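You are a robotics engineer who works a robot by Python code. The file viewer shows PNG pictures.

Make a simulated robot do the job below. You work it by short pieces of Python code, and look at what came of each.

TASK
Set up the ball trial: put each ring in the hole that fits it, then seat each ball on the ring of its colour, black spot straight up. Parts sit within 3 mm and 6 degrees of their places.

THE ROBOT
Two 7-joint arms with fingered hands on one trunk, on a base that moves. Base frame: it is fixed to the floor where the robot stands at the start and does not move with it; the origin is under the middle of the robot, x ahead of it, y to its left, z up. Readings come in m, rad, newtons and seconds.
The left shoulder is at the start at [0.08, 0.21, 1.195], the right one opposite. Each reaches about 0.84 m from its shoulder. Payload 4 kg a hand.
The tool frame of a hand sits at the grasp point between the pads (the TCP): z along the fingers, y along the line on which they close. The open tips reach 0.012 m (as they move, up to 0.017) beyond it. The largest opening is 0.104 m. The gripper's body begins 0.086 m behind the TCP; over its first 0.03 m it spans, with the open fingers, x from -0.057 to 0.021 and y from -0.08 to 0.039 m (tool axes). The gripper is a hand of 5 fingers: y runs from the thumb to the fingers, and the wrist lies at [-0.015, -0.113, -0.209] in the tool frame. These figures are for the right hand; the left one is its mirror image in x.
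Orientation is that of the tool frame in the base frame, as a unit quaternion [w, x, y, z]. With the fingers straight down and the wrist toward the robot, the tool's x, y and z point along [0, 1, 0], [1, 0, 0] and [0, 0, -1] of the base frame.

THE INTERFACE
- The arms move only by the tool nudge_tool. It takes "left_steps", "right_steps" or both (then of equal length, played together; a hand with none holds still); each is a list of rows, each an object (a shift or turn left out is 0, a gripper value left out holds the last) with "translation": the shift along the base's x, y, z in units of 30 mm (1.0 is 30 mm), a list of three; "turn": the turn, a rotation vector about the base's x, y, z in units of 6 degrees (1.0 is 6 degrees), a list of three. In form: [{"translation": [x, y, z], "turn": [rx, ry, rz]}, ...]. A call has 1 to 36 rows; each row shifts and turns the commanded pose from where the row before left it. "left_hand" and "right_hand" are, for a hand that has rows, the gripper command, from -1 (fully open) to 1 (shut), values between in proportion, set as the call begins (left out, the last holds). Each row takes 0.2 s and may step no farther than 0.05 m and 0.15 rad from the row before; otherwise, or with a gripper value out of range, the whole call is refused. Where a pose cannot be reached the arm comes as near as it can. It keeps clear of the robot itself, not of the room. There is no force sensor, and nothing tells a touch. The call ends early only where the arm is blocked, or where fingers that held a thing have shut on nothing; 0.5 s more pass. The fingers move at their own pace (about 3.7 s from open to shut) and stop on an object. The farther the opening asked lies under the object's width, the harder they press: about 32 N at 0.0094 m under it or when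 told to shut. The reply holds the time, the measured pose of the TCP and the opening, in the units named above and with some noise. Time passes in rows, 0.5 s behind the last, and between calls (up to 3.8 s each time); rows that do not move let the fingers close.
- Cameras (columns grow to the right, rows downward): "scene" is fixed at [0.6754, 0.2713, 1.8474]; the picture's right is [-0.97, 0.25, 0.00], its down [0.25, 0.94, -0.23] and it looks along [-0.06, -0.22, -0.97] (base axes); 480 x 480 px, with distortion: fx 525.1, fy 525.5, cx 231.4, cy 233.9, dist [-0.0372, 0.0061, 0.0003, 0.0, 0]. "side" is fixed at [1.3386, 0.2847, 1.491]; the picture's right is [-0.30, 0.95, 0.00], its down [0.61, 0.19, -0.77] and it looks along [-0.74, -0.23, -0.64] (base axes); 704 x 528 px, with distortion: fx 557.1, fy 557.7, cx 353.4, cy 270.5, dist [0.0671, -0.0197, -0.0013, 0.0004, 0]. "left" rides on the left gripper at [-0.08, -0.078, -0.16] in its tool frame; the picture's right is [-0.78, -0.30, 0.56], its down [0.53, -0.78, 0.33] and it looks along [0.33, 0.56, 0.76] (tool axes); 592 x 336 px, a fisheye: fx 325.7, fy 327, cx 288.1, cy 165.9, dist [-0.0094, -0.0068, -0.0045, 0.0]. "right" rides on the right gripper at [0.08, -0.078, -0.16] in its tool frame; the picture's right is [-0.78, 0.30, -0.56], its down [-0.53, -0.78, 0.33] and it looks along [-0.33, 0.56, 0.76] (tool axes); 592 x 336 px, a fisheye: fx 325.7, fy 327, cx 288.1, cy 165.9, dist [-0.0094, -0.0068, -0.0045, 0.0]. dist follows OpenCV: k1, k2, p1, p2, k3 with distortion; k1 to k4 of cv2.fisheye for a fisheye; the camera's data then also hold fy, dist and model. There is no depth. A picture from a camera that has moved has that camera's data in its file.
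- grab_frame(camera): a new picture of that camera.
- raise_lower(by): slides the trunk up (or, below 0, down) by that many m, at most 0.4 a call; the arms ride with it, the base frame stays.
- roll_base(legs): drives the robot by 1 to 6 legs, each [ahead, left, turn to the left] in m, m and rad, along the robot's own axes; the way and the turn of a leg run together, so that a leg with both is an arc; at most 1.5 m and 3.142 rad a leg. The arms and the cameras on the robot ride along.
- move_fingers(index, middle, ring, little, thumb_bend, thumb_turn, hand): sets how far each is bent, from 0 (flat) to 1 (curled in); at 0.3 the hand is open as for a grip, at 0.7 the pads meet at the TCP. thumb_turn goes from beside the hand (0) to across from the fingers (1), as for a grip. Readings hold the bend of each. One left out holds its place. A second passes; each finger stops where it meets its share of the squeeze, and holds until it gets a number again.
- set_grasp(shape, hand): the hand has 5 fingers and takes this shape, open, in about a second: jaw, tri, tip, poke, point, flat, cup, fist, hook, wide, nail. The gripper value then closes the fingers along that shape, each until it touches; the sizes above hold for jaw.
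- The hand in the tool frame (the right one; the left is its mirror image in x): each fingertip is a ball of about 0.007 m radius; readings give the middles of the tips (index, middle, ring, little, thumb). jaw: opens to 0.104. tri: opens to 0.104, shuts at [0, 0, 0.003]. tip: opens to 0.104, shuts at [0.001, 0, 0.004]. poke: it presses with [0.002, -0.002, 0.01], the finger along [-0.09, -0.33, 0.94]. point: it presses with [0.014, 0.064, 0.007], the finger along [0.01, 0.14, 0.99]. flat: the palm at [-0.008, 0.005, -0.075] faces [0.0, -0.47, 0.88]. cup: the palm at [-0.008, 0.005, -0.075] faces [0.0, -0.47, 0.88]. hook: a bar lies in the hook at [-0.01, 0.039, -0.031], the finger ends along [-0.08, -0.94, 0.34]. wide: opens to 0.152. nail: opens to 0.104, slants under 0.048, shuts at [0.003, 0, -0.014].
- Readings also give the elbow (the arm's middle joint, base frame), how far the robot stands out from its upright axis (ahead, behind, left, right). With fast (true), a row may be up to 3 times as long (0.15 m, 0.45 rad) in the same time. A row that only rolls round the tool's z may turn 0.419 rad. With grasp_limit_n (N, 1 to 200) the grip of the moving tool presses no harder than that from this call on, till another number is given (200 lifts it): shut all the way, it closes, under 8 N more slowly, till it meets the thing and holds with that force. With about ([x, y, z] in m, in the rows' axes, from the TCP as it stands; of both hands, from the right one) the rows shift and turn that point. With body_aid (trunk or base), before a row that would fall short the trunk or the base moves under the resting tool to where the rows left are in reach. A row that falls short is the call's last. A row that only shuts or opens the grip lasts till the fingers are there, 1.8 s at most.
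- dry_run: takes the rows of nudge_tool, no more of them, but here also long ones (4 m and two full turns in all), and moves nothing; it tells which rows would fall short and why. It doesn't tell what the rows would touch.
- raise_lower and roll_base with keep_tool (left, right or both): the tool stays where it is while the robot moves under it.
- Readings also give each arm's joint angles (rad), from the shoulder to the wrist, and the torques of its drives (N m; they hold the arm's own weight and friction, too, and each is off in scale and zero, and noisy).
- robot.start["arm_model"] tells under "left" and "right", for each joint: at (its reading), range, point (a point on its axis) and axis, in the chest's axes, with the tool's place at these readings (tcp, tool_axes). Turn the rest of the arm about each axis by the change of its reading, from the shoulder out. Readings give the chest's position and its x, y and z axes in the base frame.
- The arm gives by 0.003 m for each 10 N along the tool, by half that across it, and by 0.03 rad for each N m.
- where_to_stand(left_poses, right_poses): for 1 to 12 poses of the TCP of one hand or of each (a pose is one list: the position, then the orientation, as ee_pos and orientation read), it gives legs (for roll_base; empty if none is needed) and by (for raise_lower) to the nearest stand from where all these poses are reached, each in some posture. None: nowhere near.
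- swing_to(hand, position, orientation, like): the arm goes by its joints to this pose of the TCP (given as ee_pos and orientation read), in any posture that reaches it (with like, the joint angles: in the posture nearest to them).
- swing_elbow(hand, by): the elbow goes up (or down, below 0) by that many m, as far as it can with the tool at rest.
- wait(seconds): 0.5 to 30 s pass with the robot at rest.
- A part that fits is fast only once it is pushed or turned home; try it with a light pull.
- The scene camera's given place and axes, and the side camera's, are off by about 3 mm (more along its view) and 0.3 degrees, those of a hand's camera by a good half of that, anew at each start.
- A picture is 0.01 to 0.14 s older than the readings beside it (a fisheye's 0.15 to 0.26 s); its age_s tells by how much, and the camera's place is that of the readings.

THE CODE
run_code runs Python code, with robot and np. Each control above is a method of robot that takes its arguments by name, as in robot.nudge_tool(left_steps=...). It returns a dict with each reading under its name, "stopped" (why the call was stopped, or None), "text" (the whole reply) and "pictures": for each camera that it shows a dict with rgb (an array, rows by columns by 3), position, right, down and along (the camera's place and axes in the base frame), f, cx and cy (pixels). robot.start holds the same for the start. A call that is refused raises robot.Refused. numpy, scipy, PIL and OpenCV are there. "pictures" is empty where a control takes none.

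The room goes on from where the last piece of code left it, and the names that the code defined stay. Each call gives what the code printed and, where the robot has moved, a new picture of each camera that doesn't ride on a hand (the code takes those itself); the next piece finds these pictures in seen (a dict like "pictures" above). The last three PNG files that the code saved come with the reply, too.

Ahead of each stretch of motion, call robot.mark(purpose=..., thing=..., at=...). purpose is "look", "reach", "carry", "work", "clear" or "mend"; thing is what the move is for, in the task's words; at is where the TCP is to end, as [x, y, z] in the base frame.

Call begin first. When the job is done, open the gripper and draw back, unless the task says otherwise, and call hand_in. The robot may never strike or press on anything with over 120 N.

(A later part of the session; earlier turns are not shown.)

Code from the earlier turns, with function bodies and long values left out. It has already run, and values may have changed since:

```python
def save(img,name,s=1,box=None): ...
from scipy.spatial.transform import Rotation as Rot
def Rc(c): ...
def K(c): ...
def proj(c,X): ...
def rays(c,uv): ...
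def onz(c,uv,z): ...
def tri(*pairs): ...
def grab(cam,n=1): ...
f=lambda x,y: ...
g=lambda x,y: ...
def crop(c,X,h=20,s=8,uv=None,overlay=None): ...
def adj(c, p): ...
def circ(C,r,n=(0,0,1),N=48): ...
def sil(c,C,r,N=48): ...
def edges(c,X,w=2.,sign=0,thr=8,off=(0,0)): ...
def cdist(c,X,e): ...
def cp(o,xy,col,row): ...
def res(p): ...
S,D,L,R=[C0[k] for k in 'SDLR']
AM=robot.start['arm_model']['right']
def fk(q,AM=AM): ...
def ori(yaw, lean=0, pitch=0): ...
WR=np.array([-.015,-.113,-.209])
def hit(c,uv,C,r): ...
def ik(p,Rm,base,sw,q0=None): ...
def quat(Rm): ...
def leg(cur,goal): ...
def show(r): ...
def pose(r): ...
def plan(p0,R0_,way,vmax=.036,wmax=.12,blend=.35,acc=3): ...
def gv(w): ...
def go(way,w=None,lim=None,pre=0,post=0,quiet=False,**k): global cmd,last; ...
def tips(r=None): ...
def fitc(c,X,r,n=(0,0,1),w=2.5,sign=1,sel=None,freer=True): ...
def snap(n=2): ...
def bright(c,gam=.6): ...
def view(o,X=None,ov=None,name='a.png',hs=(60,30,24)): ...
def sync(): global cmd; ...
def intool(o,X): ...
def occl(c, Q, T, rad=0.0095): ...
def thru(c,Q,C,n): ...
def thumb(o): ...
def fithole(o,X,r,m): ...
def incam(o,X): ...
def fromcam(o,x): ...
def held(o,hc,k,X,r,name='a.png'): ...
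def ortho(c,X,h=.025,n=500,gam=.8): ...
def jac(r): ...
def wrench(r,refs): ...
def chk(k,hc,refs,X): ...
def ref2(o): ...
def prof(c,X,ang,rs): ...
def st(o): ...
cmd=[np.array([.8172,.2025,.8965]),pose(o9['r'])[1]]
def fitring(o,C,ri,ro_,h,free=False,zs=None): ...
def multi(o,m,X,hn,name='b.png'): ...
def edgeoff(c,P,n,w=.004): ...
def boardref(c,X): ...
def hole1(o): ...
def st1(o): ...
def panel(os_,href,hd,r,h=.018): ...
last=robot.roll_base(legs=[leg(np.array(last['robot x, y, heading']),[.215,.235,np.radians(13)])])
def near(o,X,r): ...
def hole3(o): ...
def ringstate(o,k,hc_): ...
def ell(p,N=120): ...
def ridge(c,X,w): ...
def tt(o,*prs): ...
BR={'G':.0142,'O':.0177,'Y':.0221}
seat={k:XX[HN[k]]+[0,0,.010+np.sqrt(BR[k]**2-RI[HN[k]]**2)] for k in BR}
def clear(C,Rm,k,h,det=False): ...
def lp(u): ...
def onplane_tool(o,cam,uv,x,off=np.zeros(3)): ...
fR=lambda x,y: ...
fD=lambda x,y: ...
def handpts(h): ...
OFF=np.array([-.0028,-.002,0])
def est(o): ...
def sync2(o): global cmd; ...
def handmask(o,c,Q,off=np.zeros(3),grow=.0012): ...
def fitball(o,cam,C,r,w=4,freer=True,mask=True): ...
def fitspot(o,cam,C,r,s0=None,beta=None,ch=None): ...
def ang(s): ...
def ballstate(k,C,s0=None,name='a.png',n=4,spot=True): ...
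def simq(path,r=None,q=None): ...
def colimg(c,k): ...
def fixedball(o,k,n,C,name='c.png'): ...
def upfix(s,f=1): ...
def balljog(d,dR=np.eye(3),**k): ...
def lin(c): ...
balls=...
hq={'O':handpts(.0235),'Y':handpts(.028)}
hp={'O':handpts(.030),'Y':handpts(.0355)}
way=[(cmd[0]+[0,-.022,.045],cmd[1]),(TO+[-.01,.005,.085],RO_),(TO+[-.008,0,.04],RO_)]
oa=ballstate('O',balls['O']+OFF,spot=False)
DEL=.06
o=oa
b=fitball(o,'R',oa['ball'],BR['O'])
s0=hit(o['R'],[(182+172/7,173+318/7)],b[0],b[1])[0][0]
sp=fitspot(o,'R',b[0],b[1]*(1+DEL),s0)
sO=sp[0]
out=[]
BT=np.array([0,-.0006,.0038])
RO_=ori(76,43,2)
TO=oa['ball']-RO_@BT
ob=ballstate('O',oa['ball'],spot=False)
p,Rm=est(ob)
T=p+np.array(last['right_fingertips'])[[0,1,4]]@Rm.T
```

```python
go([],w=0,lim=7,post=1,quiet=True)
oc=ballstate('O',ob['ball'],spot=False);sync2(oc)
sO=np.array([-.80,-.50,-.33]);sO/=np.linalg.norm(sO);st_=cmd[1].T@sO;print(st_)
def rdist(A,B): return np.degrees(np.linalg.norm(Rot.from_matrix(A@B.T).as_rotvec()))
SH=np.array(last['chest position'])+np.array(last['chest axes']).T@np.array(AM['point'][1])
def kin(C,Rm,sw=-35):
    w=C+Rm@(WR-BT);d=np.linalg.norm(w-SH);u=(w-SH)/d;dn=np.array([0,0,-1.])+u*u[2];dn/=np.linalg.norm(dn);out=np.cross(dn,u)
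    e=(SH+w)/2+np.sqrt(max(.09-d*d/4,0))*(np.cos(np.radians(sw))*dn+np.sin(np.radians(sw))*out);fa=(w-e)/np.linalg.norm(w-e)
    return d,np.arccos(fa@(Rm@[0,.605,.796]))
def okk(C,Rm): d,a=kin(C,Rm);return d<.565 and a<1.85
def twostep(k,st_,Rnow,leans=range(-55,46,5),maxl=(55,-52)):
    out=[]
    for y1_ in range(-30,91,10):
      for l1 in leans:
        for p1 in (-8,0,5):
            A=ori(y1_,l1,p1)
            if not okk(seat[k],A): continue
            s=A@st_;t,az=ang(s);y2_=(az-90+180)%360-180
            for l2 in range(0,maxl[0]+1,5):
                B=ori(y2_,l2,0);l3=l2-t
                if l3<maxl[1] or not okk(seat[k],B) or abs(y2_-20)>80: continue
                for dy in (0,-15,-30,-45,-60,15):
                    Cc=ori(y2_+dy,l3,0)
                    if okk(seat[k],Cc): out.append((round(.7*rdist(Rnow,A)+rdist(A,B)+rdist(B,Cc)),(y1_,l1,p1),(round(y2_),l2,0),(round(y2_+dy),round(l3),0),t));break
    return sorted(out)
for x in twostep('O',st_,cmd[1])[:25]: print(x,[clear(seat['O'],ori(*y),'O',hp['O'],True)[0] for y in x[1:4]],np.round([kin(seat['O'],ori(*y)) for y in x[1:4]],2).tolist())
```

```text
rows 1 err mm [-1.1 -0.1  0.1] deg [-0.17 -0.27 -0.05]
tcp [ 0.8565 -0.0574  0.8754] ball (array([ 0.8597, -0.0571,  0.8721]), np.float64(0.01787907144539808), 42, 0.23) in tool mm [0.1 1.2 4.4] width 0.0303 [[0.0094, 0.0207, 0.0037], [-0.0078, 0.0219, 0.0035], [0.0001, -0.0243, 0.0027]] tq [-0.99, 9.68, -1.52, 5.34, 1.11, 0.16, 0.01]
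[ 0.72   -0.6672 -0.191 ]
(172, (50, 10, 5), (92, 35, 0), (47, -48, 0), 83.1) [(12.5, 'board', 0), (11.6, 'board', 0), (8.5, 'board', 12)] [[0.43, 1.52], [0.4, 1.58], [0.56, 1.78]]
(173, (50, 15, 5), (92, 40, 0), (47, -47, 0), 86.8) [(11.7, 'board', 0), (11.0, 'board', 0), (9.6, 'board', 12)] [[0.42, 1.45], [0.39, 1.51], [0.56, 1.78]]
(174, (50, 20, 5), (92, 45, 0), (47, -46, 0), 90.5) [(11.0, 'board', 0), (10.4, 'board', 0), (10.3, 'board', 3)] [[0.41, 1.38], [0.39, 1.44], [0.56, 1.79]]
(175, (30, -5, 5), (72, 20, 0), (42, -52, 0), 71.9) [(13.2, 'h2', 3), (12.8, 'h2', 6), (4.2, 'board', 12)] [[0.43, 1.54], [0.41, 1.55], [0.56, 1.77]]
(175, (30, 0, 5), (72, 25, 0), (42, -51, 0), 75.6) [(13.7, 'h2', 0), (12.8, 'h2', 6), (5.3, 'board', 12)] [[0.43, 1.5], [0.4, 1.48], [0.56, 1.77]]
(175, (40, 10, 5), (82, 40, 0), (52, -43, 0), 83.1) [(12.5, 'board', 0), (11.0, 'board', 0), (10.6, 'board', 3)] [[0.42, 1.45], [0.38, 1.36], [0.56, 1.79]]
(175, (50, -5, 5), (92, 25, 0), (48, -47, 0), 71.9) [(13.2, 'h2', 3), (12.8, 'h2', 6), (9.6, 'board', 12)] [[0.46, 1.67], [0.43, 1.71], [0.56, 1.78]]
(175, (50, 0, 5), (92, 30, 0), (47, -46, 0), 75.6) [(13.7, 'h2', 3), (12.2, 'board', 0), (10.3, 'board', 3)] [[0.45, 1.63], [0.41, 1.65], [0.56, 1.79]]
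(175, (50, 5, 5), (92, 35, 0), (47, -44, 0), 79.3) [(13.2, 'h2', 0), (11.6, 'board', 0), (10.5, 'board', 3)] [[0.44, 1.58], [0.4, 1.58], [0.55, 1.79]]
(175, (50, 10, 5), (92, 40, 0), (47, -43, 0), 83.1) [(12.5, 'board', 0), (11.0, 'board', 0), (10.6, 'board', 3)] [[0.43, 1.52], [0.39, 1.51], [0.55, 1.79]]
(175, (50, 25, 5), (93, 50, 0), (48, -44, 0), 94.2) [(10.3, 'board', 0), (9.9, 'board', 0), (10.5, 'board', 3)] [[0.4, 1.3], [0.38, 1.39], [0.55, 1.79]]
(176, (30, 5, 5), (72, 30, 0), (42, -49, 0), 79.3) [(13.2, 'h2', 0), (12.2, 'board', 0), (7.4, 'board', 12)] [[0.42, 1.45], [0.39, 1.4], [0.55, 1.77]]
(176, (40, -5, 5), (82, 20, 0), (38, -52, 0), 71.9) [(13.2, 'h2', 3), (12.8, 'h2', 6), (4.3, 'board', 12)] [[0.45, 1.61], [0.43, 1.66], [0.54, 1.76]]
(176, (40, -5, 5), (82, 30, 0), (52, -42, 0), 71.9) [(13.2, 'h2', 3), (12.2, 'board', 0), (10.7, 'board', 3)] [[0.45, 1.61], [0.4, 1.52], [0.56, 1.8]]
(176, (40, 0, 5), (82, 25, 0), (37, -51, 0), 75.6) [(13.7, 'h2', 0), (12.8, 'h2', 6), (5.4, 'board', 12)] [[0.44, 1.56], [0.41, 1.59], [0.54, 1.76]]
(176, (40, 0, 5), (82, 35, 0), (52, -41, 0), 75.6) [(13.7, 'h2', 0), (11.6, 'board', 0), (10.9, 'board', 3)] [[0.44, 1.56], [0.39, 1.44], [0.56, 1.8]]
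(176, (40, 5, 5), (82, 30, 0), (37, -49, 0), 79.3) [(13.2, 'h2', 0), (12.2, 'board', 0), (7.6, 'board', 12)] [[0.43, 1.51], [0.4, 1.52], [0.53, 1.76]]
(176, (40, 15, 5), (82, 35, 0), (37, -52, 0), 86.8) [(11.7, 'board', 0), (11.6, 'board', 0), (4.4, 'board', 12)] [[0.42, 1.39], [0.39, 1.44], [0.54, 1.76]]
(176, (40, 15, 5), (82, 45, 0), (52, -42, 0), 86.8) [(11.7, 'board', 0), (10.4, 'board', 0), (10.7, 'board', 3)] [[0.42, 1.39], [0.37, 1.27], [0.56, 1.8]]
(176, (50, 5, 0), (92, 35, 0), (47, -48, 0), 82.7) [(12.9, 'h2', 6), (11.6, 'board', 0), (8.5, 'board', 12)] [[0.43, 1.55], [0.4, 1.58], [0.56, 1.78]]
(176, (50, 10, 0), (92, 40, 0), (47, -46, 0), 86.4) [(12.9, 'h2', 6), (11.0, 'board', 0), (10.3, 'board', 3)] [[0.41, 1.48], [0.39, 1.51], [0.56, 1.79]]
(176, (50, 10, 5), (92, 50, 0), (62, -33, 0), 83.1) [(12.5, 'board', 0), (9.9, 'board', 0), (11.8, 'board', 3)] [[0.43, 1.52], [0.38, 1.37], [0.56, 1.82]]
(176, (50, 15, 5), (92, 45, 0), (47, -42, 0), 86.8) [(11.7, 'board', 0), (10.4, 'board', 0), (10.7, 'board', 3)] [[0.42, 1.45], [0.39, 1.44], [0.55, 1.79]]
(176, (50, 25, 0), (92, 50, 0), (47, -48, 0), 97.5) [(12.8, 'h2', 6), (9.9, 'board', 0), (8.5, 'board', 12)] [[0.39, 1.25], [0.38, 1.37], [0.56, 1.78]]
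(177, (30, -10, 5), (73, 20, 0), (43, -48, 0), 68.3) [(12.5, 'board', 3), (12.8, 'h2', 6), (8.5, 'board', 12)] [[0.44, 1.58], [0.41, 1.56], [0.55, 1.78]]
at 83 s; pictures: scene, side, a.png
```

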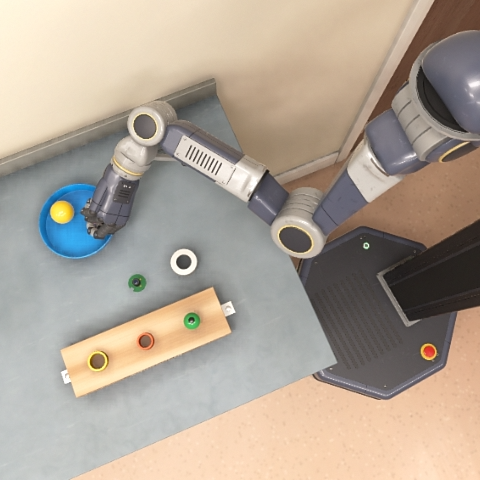

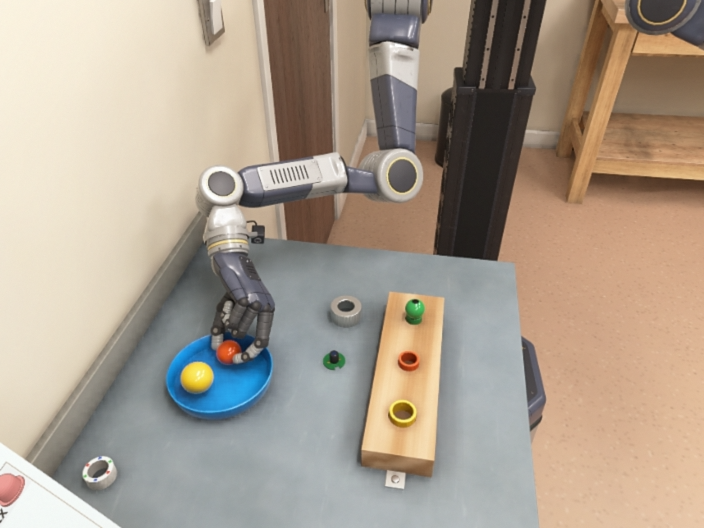

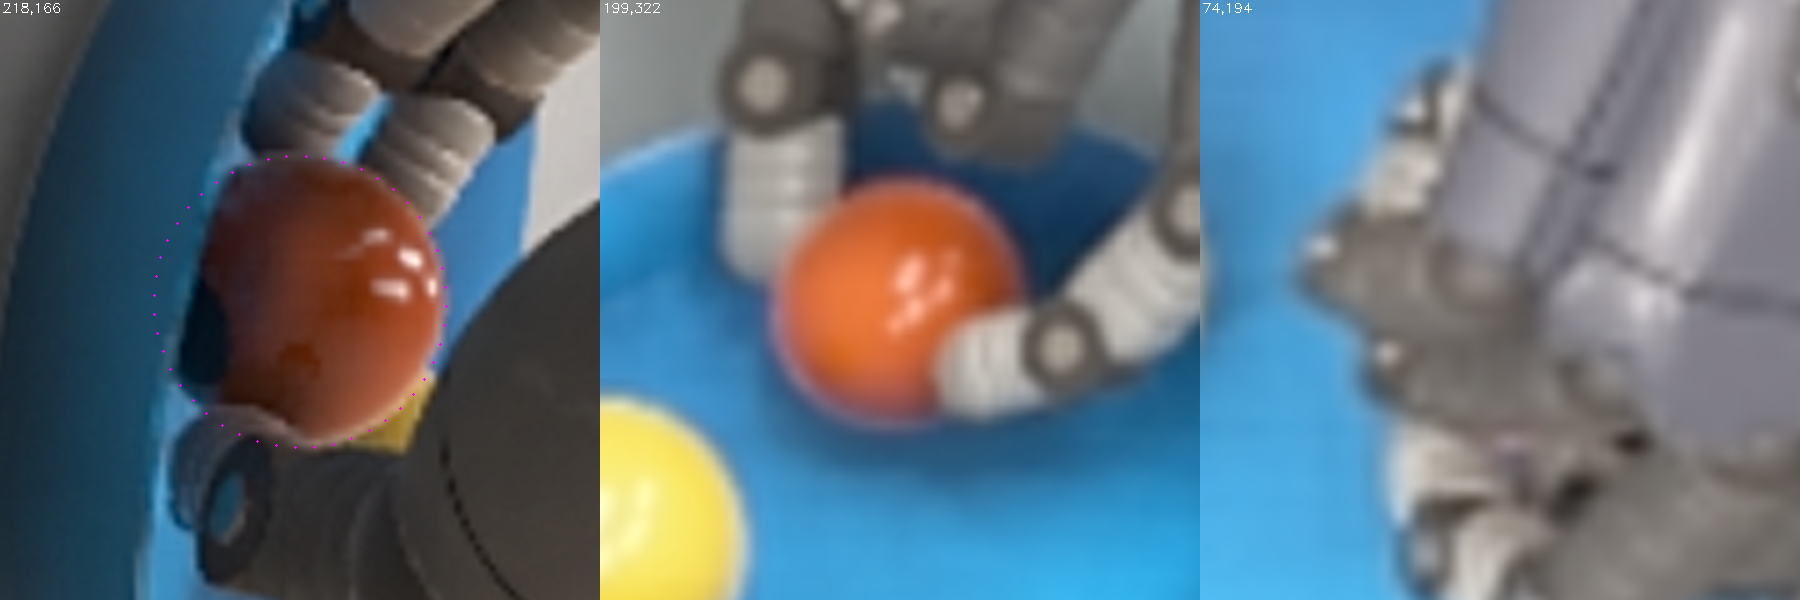

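```python
A=ori(25,-15,3);OFF=np.array([-.0015,-.0025,.001]);TP=seat['O']+OFF-A@BT
robot.mark(purpose='carry',thing='orange ball',at=TP.tolist())
way=[(cmd[0]+[0,0,.07],cmd[1]),(TP+[0,0,.045],A),(TP+[0,0,.010],A)]
rows,path=plan(*cmd,way,vmax=.028,wmax=.13,blend=.5);print([clear(p+Rm@BT-OFF,Rm,'O',hq['O']) for p,Rm in path])
t=robot.dry_run(right_steps=rows)['text'];print(t[:40]);assert t.startswith('every')
go(way,vmax=.028,wmax=.13,blend=.5,post=1)
od=ballstate('O',None,A@st_);rel=fixedball(od,'O','h2',od['ball']-OFF)
```

```text
[7.0, 17.3, 35.0, 49.8, 56.1, 57.3, 61.3, 64.6, 70.9, 69.9, 65.5, 59.4, 54.9, 51.9, 47.3, 32.4, 19.9, 16.0]
every row is in reach
right fingertips a
rows 19 err mm [ 0.9  0.1 -0.7] deg [-0.41 -0.16  0.02]
stopped None t 87.3
  right_ee_pos [0.8157, 0.2019, 0.9241]
  right_orientation [-0.121, 0.536, 0.835, 0.046]
  right_gripper_width 0.0304
  right_bend [0.59, 0.59, 1.0, 1.0, 0.58, 1.0]
  right_fingertips [[0.0094, 0.0207, 0.0037], [-0.0078, 0.0219, 0.0035], [-0.0245, -0.0041, -0.0669], [-0.0368, -0.0041, -0.0716], [0.0001, -0.0243, 0.0027]]
  right_joint angles [-0.541, 0.848, 1.107, 1.424, -0.18, -1.529, -0.667]
  right_joint torques [-1.31, 10.41, -2.91, 4.63, 0.88, 0.33, 0.01]
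  right_elbow [0.4864, 0.2126, 1.0467]
  robot x, y, heading [0.2127, 0.2395, 0.226]
  chest position [0.2171, 0.2399, 1.249]
tcp [0.8156 0.2023 0.9236] ball (array([0.8152, 0.2046, 0.9202]), np.float64(0.017320371988663687), 56, 0.26) in tool mm [1.4 0.8 3.8] width 0.0304 [[0.0094, 0.0207, 0.0037], [-0.0078, 0.0219, 0.0035], [0.0001, -0.0243, 0.0027]] tq [-1.31, 10.41, -2.91, 4.63, 0.88, 0.33, 0.01]
spot (array([-0.9018,  0.3114,  0.2996]), 0.3968510102187169, 39, 0.2) (72.6, 161.0) tool [ 0.708  -0.7007 -0.0878] lean,pitch [-82.9  44.5]
S (array([0.8175, 0.2057, 0.9194]), np.float64(0.01688181514260842), 51, 0.22)
D (array([0.8167, 0.2071, 0.9192]), 0.0177, 0, 9)
ball - seat mm [2.0083 1.6906 9.4378] [array([0.1, 0.5]), array([-0.6, -0.2])]
at 87 s; pictures: scene, side, a.png, c.png
```

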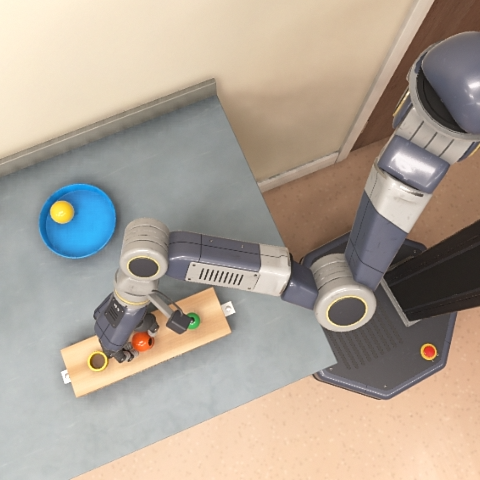

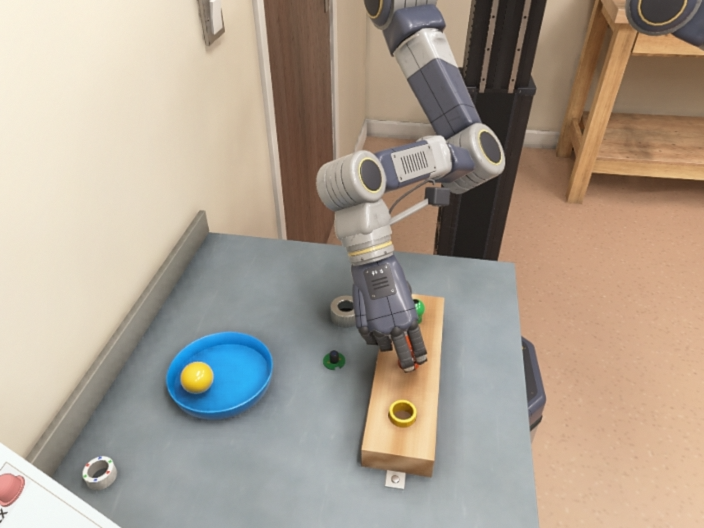

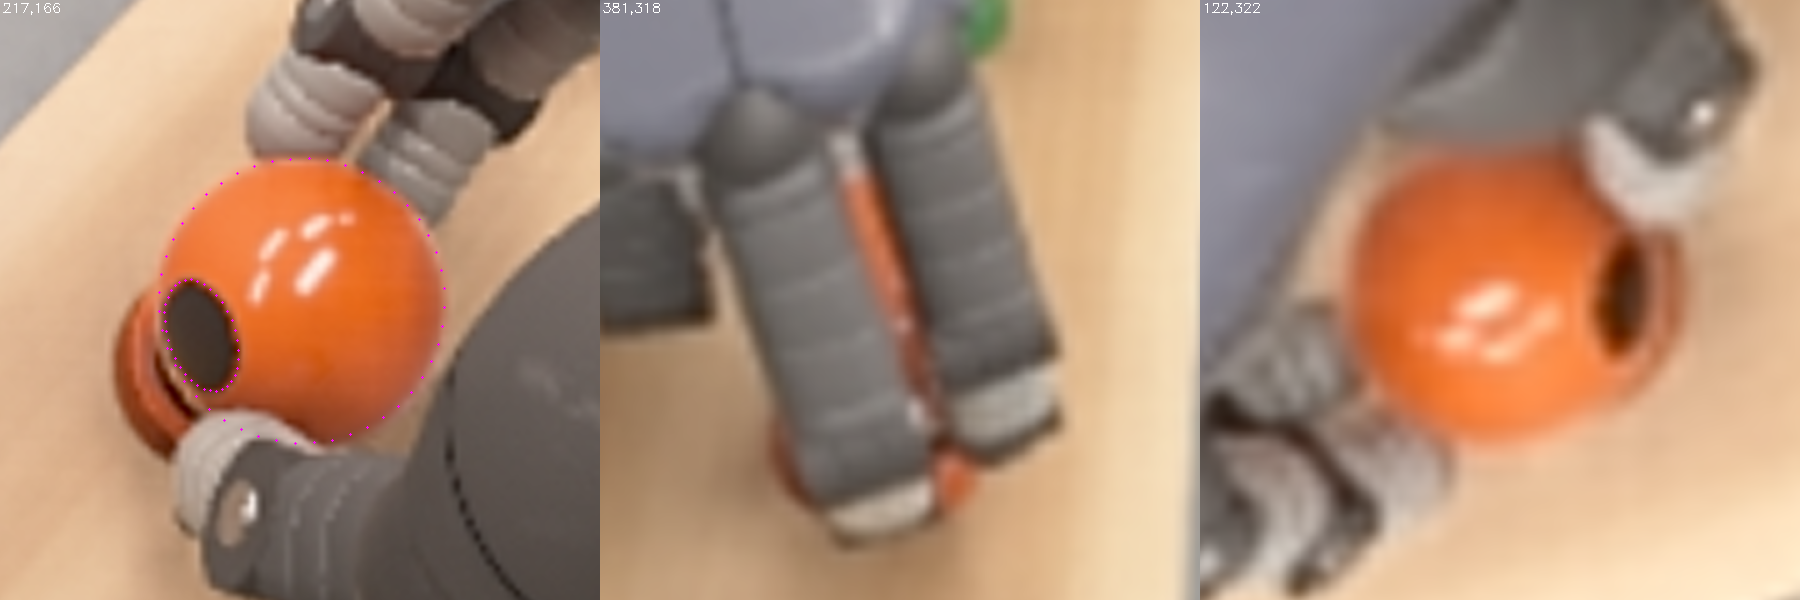

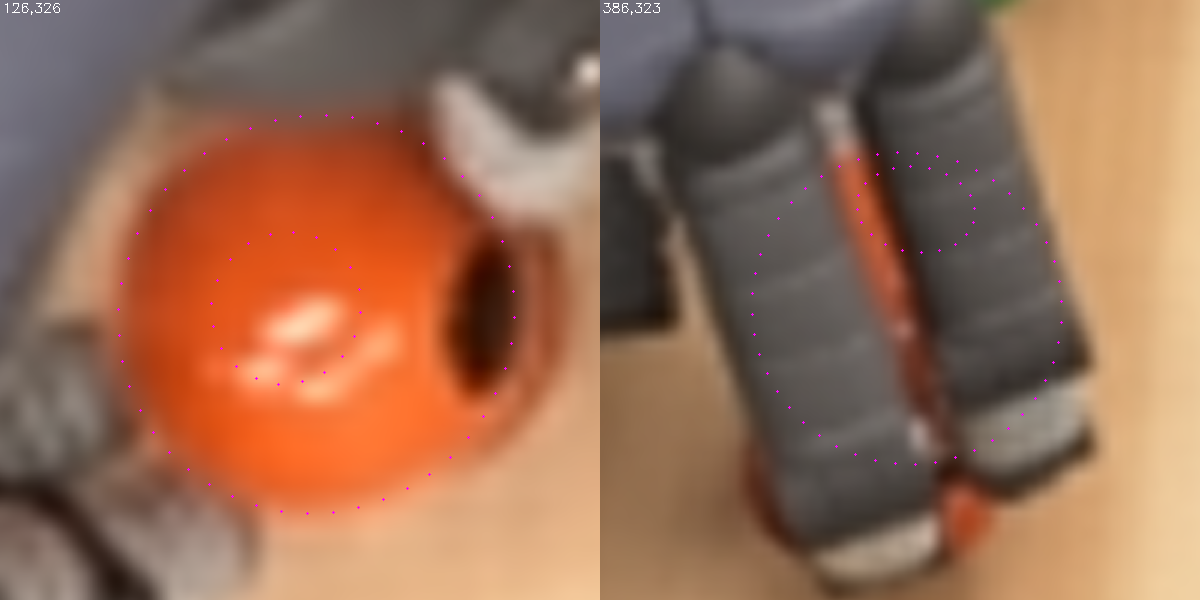

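```python
sync2(od);B=cmd[0].copy()
go([(B+[-.0016,-.0010,-.005],cmd[1]),(B+[-.0016,-.0010,-.0098],cmd[1])],vmax=.003,acc=1,post=1,quiet=True)
oe=ballstate('O',None,od['s']);rel=fixedball(oe,'O','h2',seat['O']);F=wrench(last,[od['r']]);print(F)
```

```text
rows 6 err mm [ 1.4 -0.   1.6] deg [ 0.11 -0.07  0.08]
tcp [0.8145 0.2005 0.9154] ball (array([0.8136, 0.2012, 0.9118]), np.float64(0.01782124126723858), 44, 0.22) in tool mm [ 0.  -0.3  3.7] width 0.0307 [[0.0094, 0.0207, 0.0037], [-0.0078, 0.0219, 0.0035], [0.0001, -0.0243, 0.0027]] tq [-0.58, 9.4, -2.37, 3.83, 0.33, 0.31, -0.14]
spot (array([-0.8869,  0.3371,  0.3159]), 0.3853280084954355, 41, 0.2) (71.6, 159.2) tool [ 0.7303 -0.6756 -0.1006] lean,pitch [-82.2  42.5]
S (array([0.8153, 0.2045, 0.9102]), np.float64(0.017086510439323403), 58, 0.25)
D (array([0.8151, 0.2048, 0.9102]), 0.0177, 0, 9)
ball - seat mm [-0.0929 -0.1436 -0.2168] [array([0. , 0.1]), array([-0.2, -0.1])]
[ 0.0538  0.9461  2.8355  0.0405  0.036  -0.0192]
at 89 s; pictures: scene, side, a.png, c.png
```

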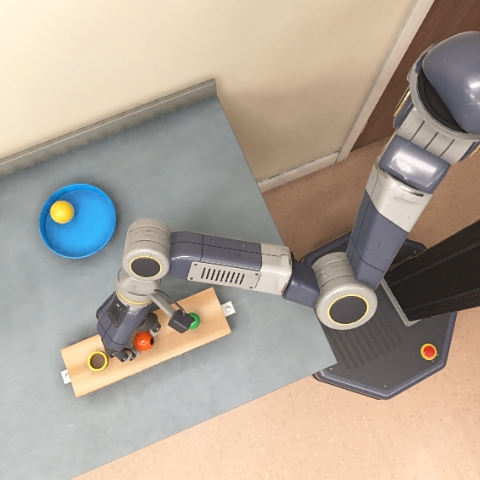

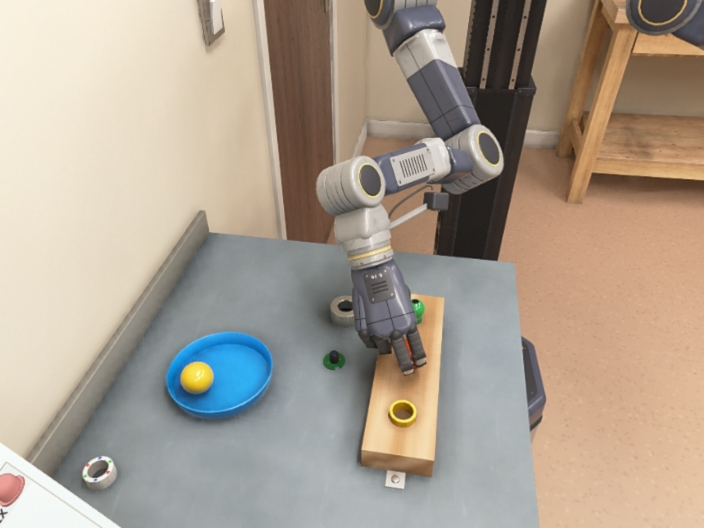

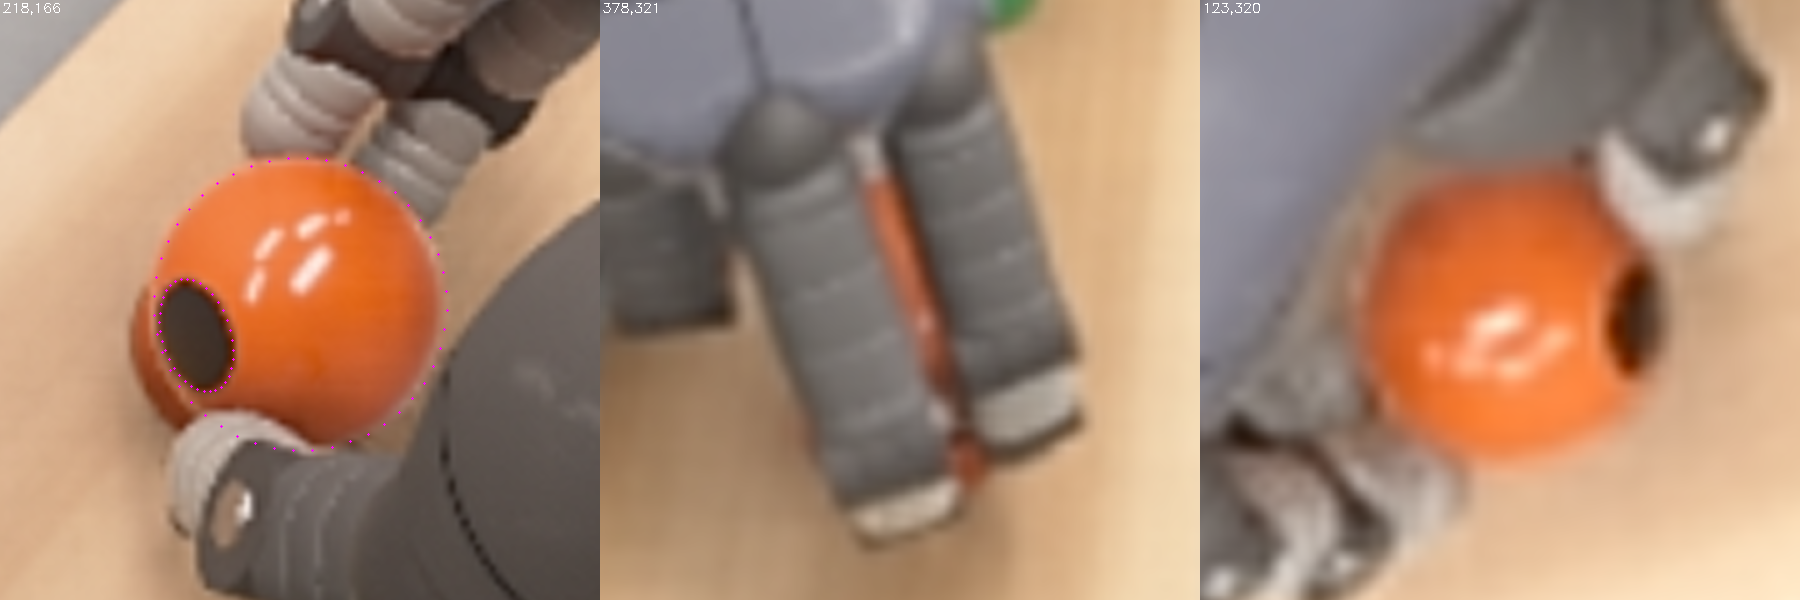

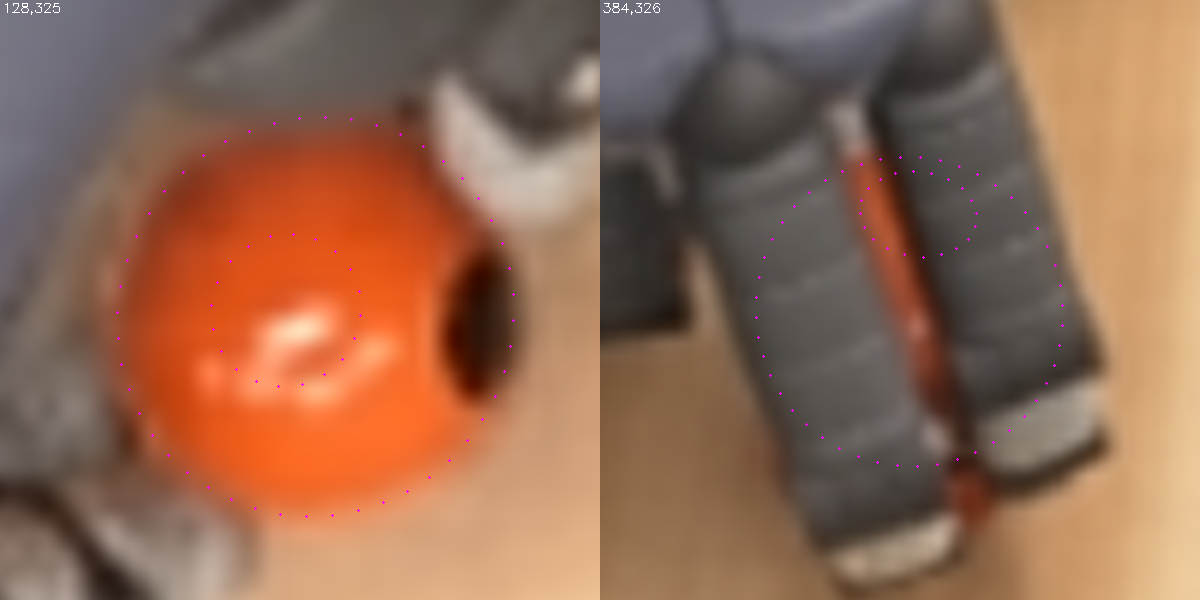

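```python
Bq=ori(69,34,0);C=oe['ball'].copy();cmd=[est(oe)[0]-[0,0,.0014],est(oe)[1]]
robot.mark(purpose='reach',thing='orange ball',at=(C-Bq@BT).tolist())
way=[(C-Bq@BT,Bq)];rows,path=plan(*cmd,way,wmax=.115,acc=2);print([clear(p+Rm@BT-OFF,Rm,'O',handpts(.033),True)[0] for p,Rm in path],clear(seat['O'],Bq,'O',hp['O'],True))
P,r_,g_=handpts(.033);print('green clear',min((np.linalg.norm(p-OFF+P@Rm.T-seat['G'],axis=1)-r_-.0145).min() for p,Rm in path))
t=robot.dry_run(right_steps=rows)['text'];print(t[:40]);assert t.startswith('every')
go(way,w=.051,pre=1,wmax=.115,acc=2,post=1,quiet=True)
of=ballstate('O',C,oe['s']);rel=fixedball(of,'O','h2',seat['O'])
```

```text
[(12.3, 'board', 3), (13.7, 'board', 3), (15.3, 'board', 6), (14.7, 'board', 6), (14.2, 'board', 6), (14.1, 'board', 6), (14.2, 'board', 6), (14.5, 'board', 6), (14.5, 'board', 0), (13.5, 'board', 0), (12.6, 'board', 0), (12.3, 'board', 0)] [(11.7, 'board', 0), (12.3, 'h2', 0), (36.4, 'G', 8), (48.5, 'table', 0), (327.5, 'wall', 19)]
green clear 0.036136343513345826
every row is in reach
right fingertips a
rows 14 err mm [-1.4 -1.1  0.1] deg [-0.02  0.19 -0.1 ]
tcp [0.811  0.2022 0.9153] ball (array([0.8133, 0.2021, 0.9115]), np.float64(0.0178403696099945), 63, 0.19) in tool mm [0.2 0.7 4.3] width 0.0513 [[0.0095, 0.032, 0.0039], [-0.0085, 0.0328, 0.0035], [-0.0003, -0.0339, 0.0027]] tq [-1.4, 7.72, -1.29, 5.86, 0.73, 0.77, 0.04]
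spot (array([-0.8716,  0.3188,  0.3725]), 0.38083162424615696, 48, 0.11) (68.1, 159.9) tool [ 0.5635 -0.0169 -0.826 ] lean,pitch [-34.3   1. ]
S (array([0.8151, 0.2048, 0.9102]), 0.0177, 0, 9)
D (array([0.8151, 0.2031, 0.9105]), np.float64(0.01757614834078973), 58, 0.1)
ball - seat mm [-0.2031 -0.8148  0.052 ] [array([-0.1, -0.4]), array([0.5, 0.1])]
at 92 s; pictures: scene, side, a.png, c.png
```

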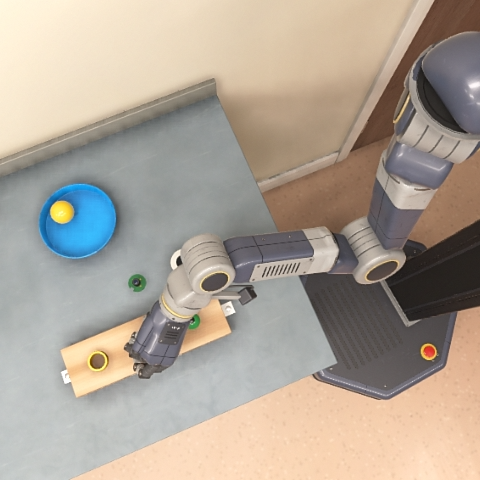

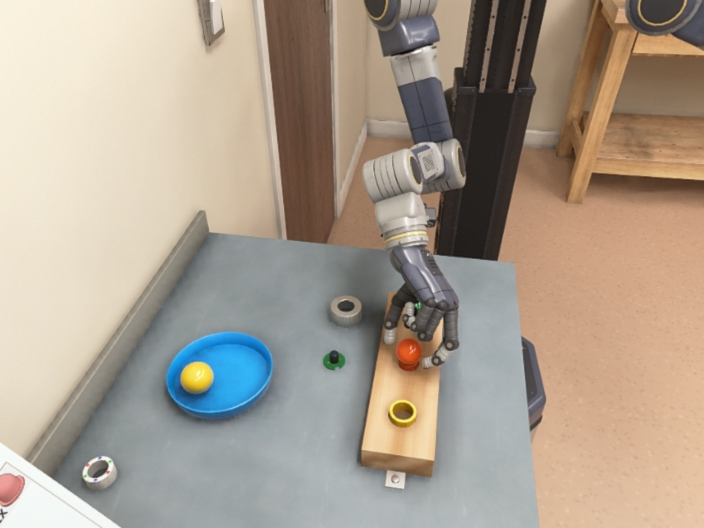

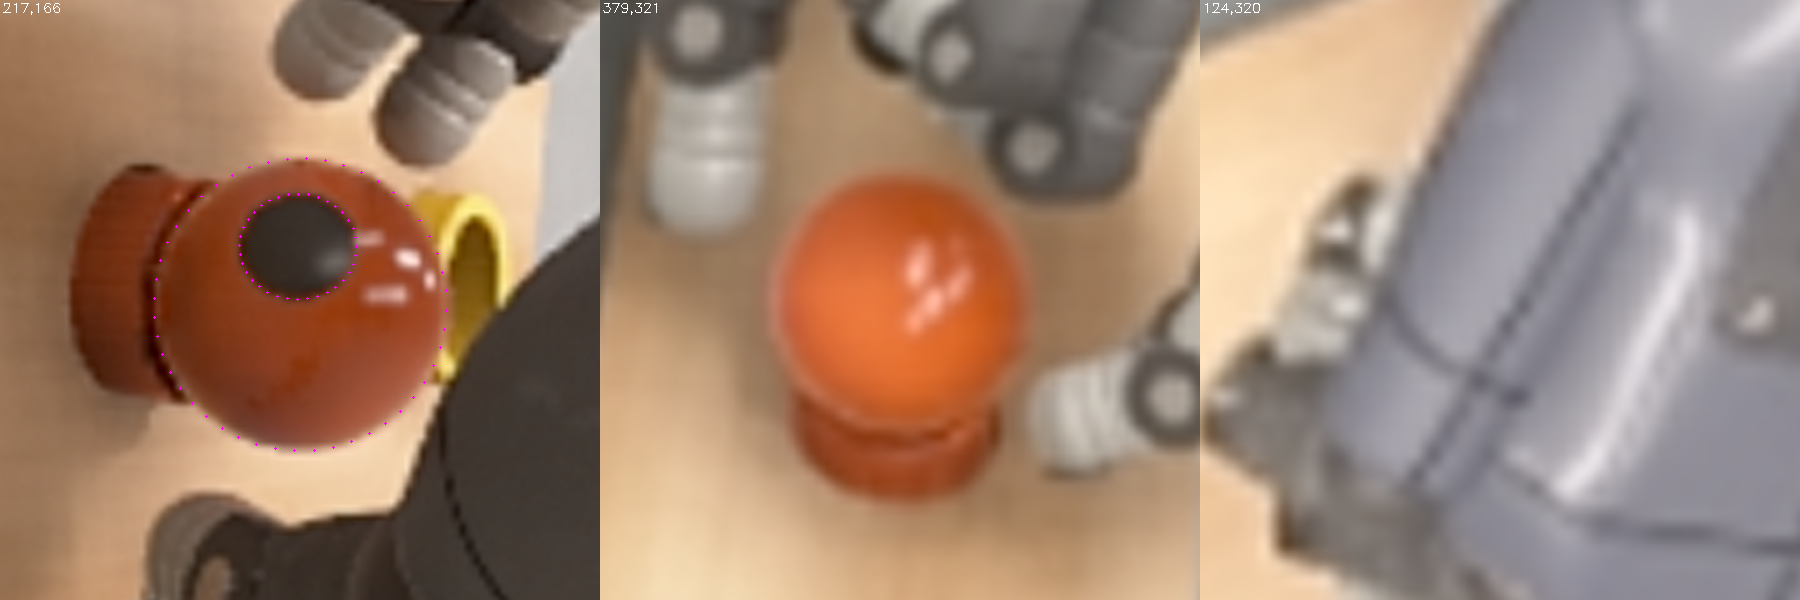

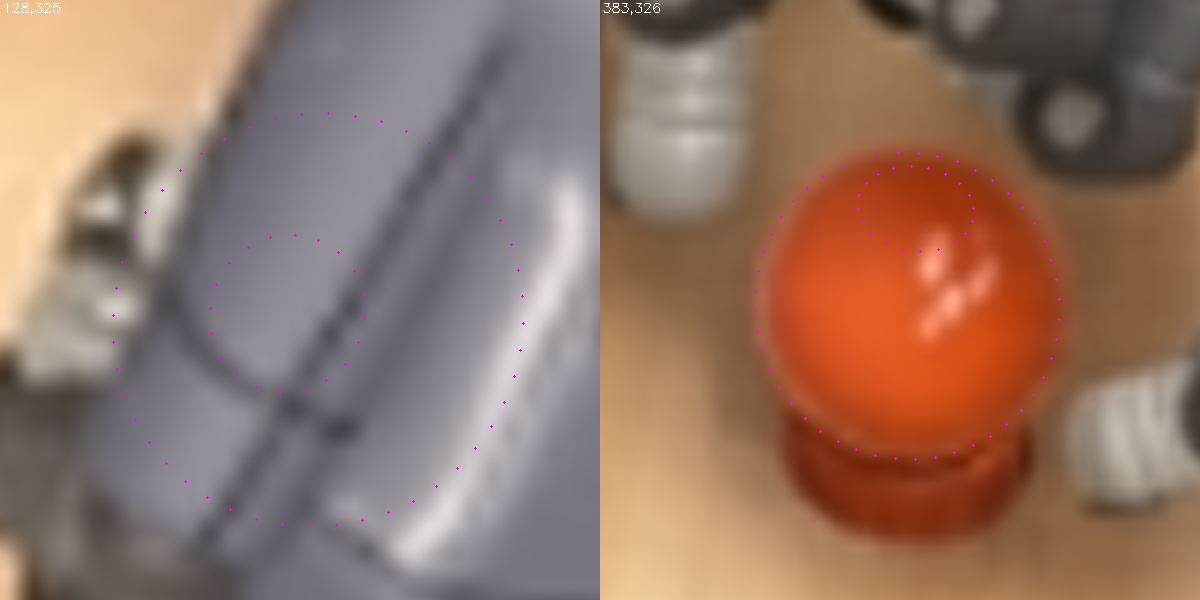

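```python
DEL=.06
def ballstate(k,C,s0=None,name='a.png',n=4,spot=True):
    o=snap(n);p,Rm=est(o);b=fitball(o,'R',C if C is not None else p+Rm@BT,BR[k]);ov=[sil(o['R'],b[0],b[1])]
    print('tcp',p,'ball',b,'in tool mm',np.round(Rm.T@(b[0]-p)*1e3,1),'width',last['right_gripper_width']);s=None
    if spot:
        sp=fitspot(o,'R',b[0],b[1]*(1+DEL),s0);s=sp[0];print('spot',sp[:4],ang(s),'tool',Rm.T@s,'lean,pitch',np.round(lp(Rm.T@s),1));ov.append(sp[4])
    save(np.hstack([crop(bright(o['R'],.75),b[0],60,5,overlay=ov),crop(bright(o['D'],.75),b[0]-OFF,30,10),crop(bright(o['S'],.75),b[0]-OFF,20,15)]),name)
    o['ball']=b[0];o['s']=s;return o
go([],w=0,lim=7,post=1,quiet=True)
og=ballstate('O',of['ball'],of['s'],name='b.png');sync2(og)
BT=np.array([0,.0002,.004])
l,p_=lp(cmd[1].T@og['s']);Cq=ori(42,l,p_);Bc=cmd[0]+cmd[1]@BT
assert -42<l<-26 and abs(p_)<8 and last['right_gripper_width']>.026
robot.mark(purpose='work',thing='orange ball',at=(Bc-Cq@BT).tolist())
way=[(cmd[0]+[0,0,.007],cmd[1])];rows1,_=plan(*cmd,way,vmax=.005,acc=1)
rows2,path=plan(way[0][0],cmd[1],[(Bc+[0,0,.005]-Cq@BT,Cq)],wmax=.12,acc=2);print([clear(p+Rm@BT-OFF,Rm,'O',hq['O']) for p,Rm in path],np.round(simq(path)[-1],2))
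t=robot.dry_run(right_steps=rows1+rows2)['text'];print(t[:200]);assert t.startswith('every')
last=robot.nudge_tool(right_steps=rows1+rows2+[{'translation':[0,0,0]}]);cmd=[Bc+[0,0,.005]-Cq@BT,Cq];show(last)
oh=ballstate('O',None,[0,0,1.]);rel=fixedball(oh,'O','h2',seat['O']+[0,0,.005])
```

```text
rows 1 err mm [-1.3 -1.1  0.2] deg [ 0.14  0.27 -0.18]
tcp [0.8111 0.2024 0.9154] ball (array([0.8137, 0.2017, 0.9122]), np.float64(0.018285901206017408), 48, 0.18) in tool mm [-0.5  0.3  4.2] width 0.031
spot (array([-0.8876,  0.3079,  0.3427]), 0.34417394169488513, 48, 0.1) (70.0, 160.9) tool [ 0.591  -0.0334 -0.806 ] lean,pitch [-36.3   1.9]
[12.5, 13.2, 14.0, 14.7, 14.3, 14.1, 14.0, 14.0, 13.3, 12.1, 10.8, 9.8, 9.5] [-0.19  0.99  1.13  0.96 -0.03 -1.76 -0.86  0.56  0.16  1.08]
every row is in reach
right fingertips at the last pose, as now bent (base frame): [[0.824, 0.222, 0.921], [0.834, 0.211, 0.91], [0.848, 0.155, 0.953], [0.855, 0.145, 0.952], [0.796, 0.186, 0.918]]
stopped None t 97.7
  right_ee_pos [0.8144, 0.2002, 0.9202]
  right_orientation [-0.289, 0.39, 0.867, 0.111]
  right_gripper_width 0.0315
  right_bend [0.6, 0.59, 1.0, 1.0, 0.57, 1.0]
  right_fingertips [[0.009, 0.0209, 0.0029], [-0.0096, 0.0202, 0.0039], [-0.0258, -0.0039, -0.0659], [-0.0367, -0.006, -0.0715], [0.0003, -0.0241, 0.0033]]
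  right_joint angles [-0.187, 0.974, 1.114, 0.981, -0.01, -1.768, -0.86]
  right_joint torques [-1.52, 12.55, -2.07, 3.97, 1.15, -0.16, -0.07]
  right_elbow [0.5544, 0.1635, 1.0753]
  robot x, y, heading [0.2127, 0.2395, 0.226]
  chest position [0.2188, 0.2397, 1.2502]
tcp [0.8146 0.1998 0.9196] ball (array([0.8132, 0.2012, 0.9162]), np.float64(0.017865687081157197), 48, 0.17) in tool mm [-0.4  0.   3.9] width 0.0315
spot (array([ 0.0073, -0.0321,  0.9995]), 0.3487124723168338, 48, 0.11) (1.9, -77.2) tool [ 0.5641 -0.0491 -0.8243] lean,pitch [-34.4   2.8]
S (array([0.814 , 0.2038, 0.9151]), np.float64(0.01864305956762518), 48, 0.14)
D (array([0.8108, 0.2081, 0.9187]), np.float64(0.01013354273807164), 20, 0.13)
ball - seat mm [-2.4222  1.5138 10.4769] [array([0.4, 1.2]), array([-1.6, -0.4])]
at 98 s; pictures: scene, side, b.png, a.png, c.png
```

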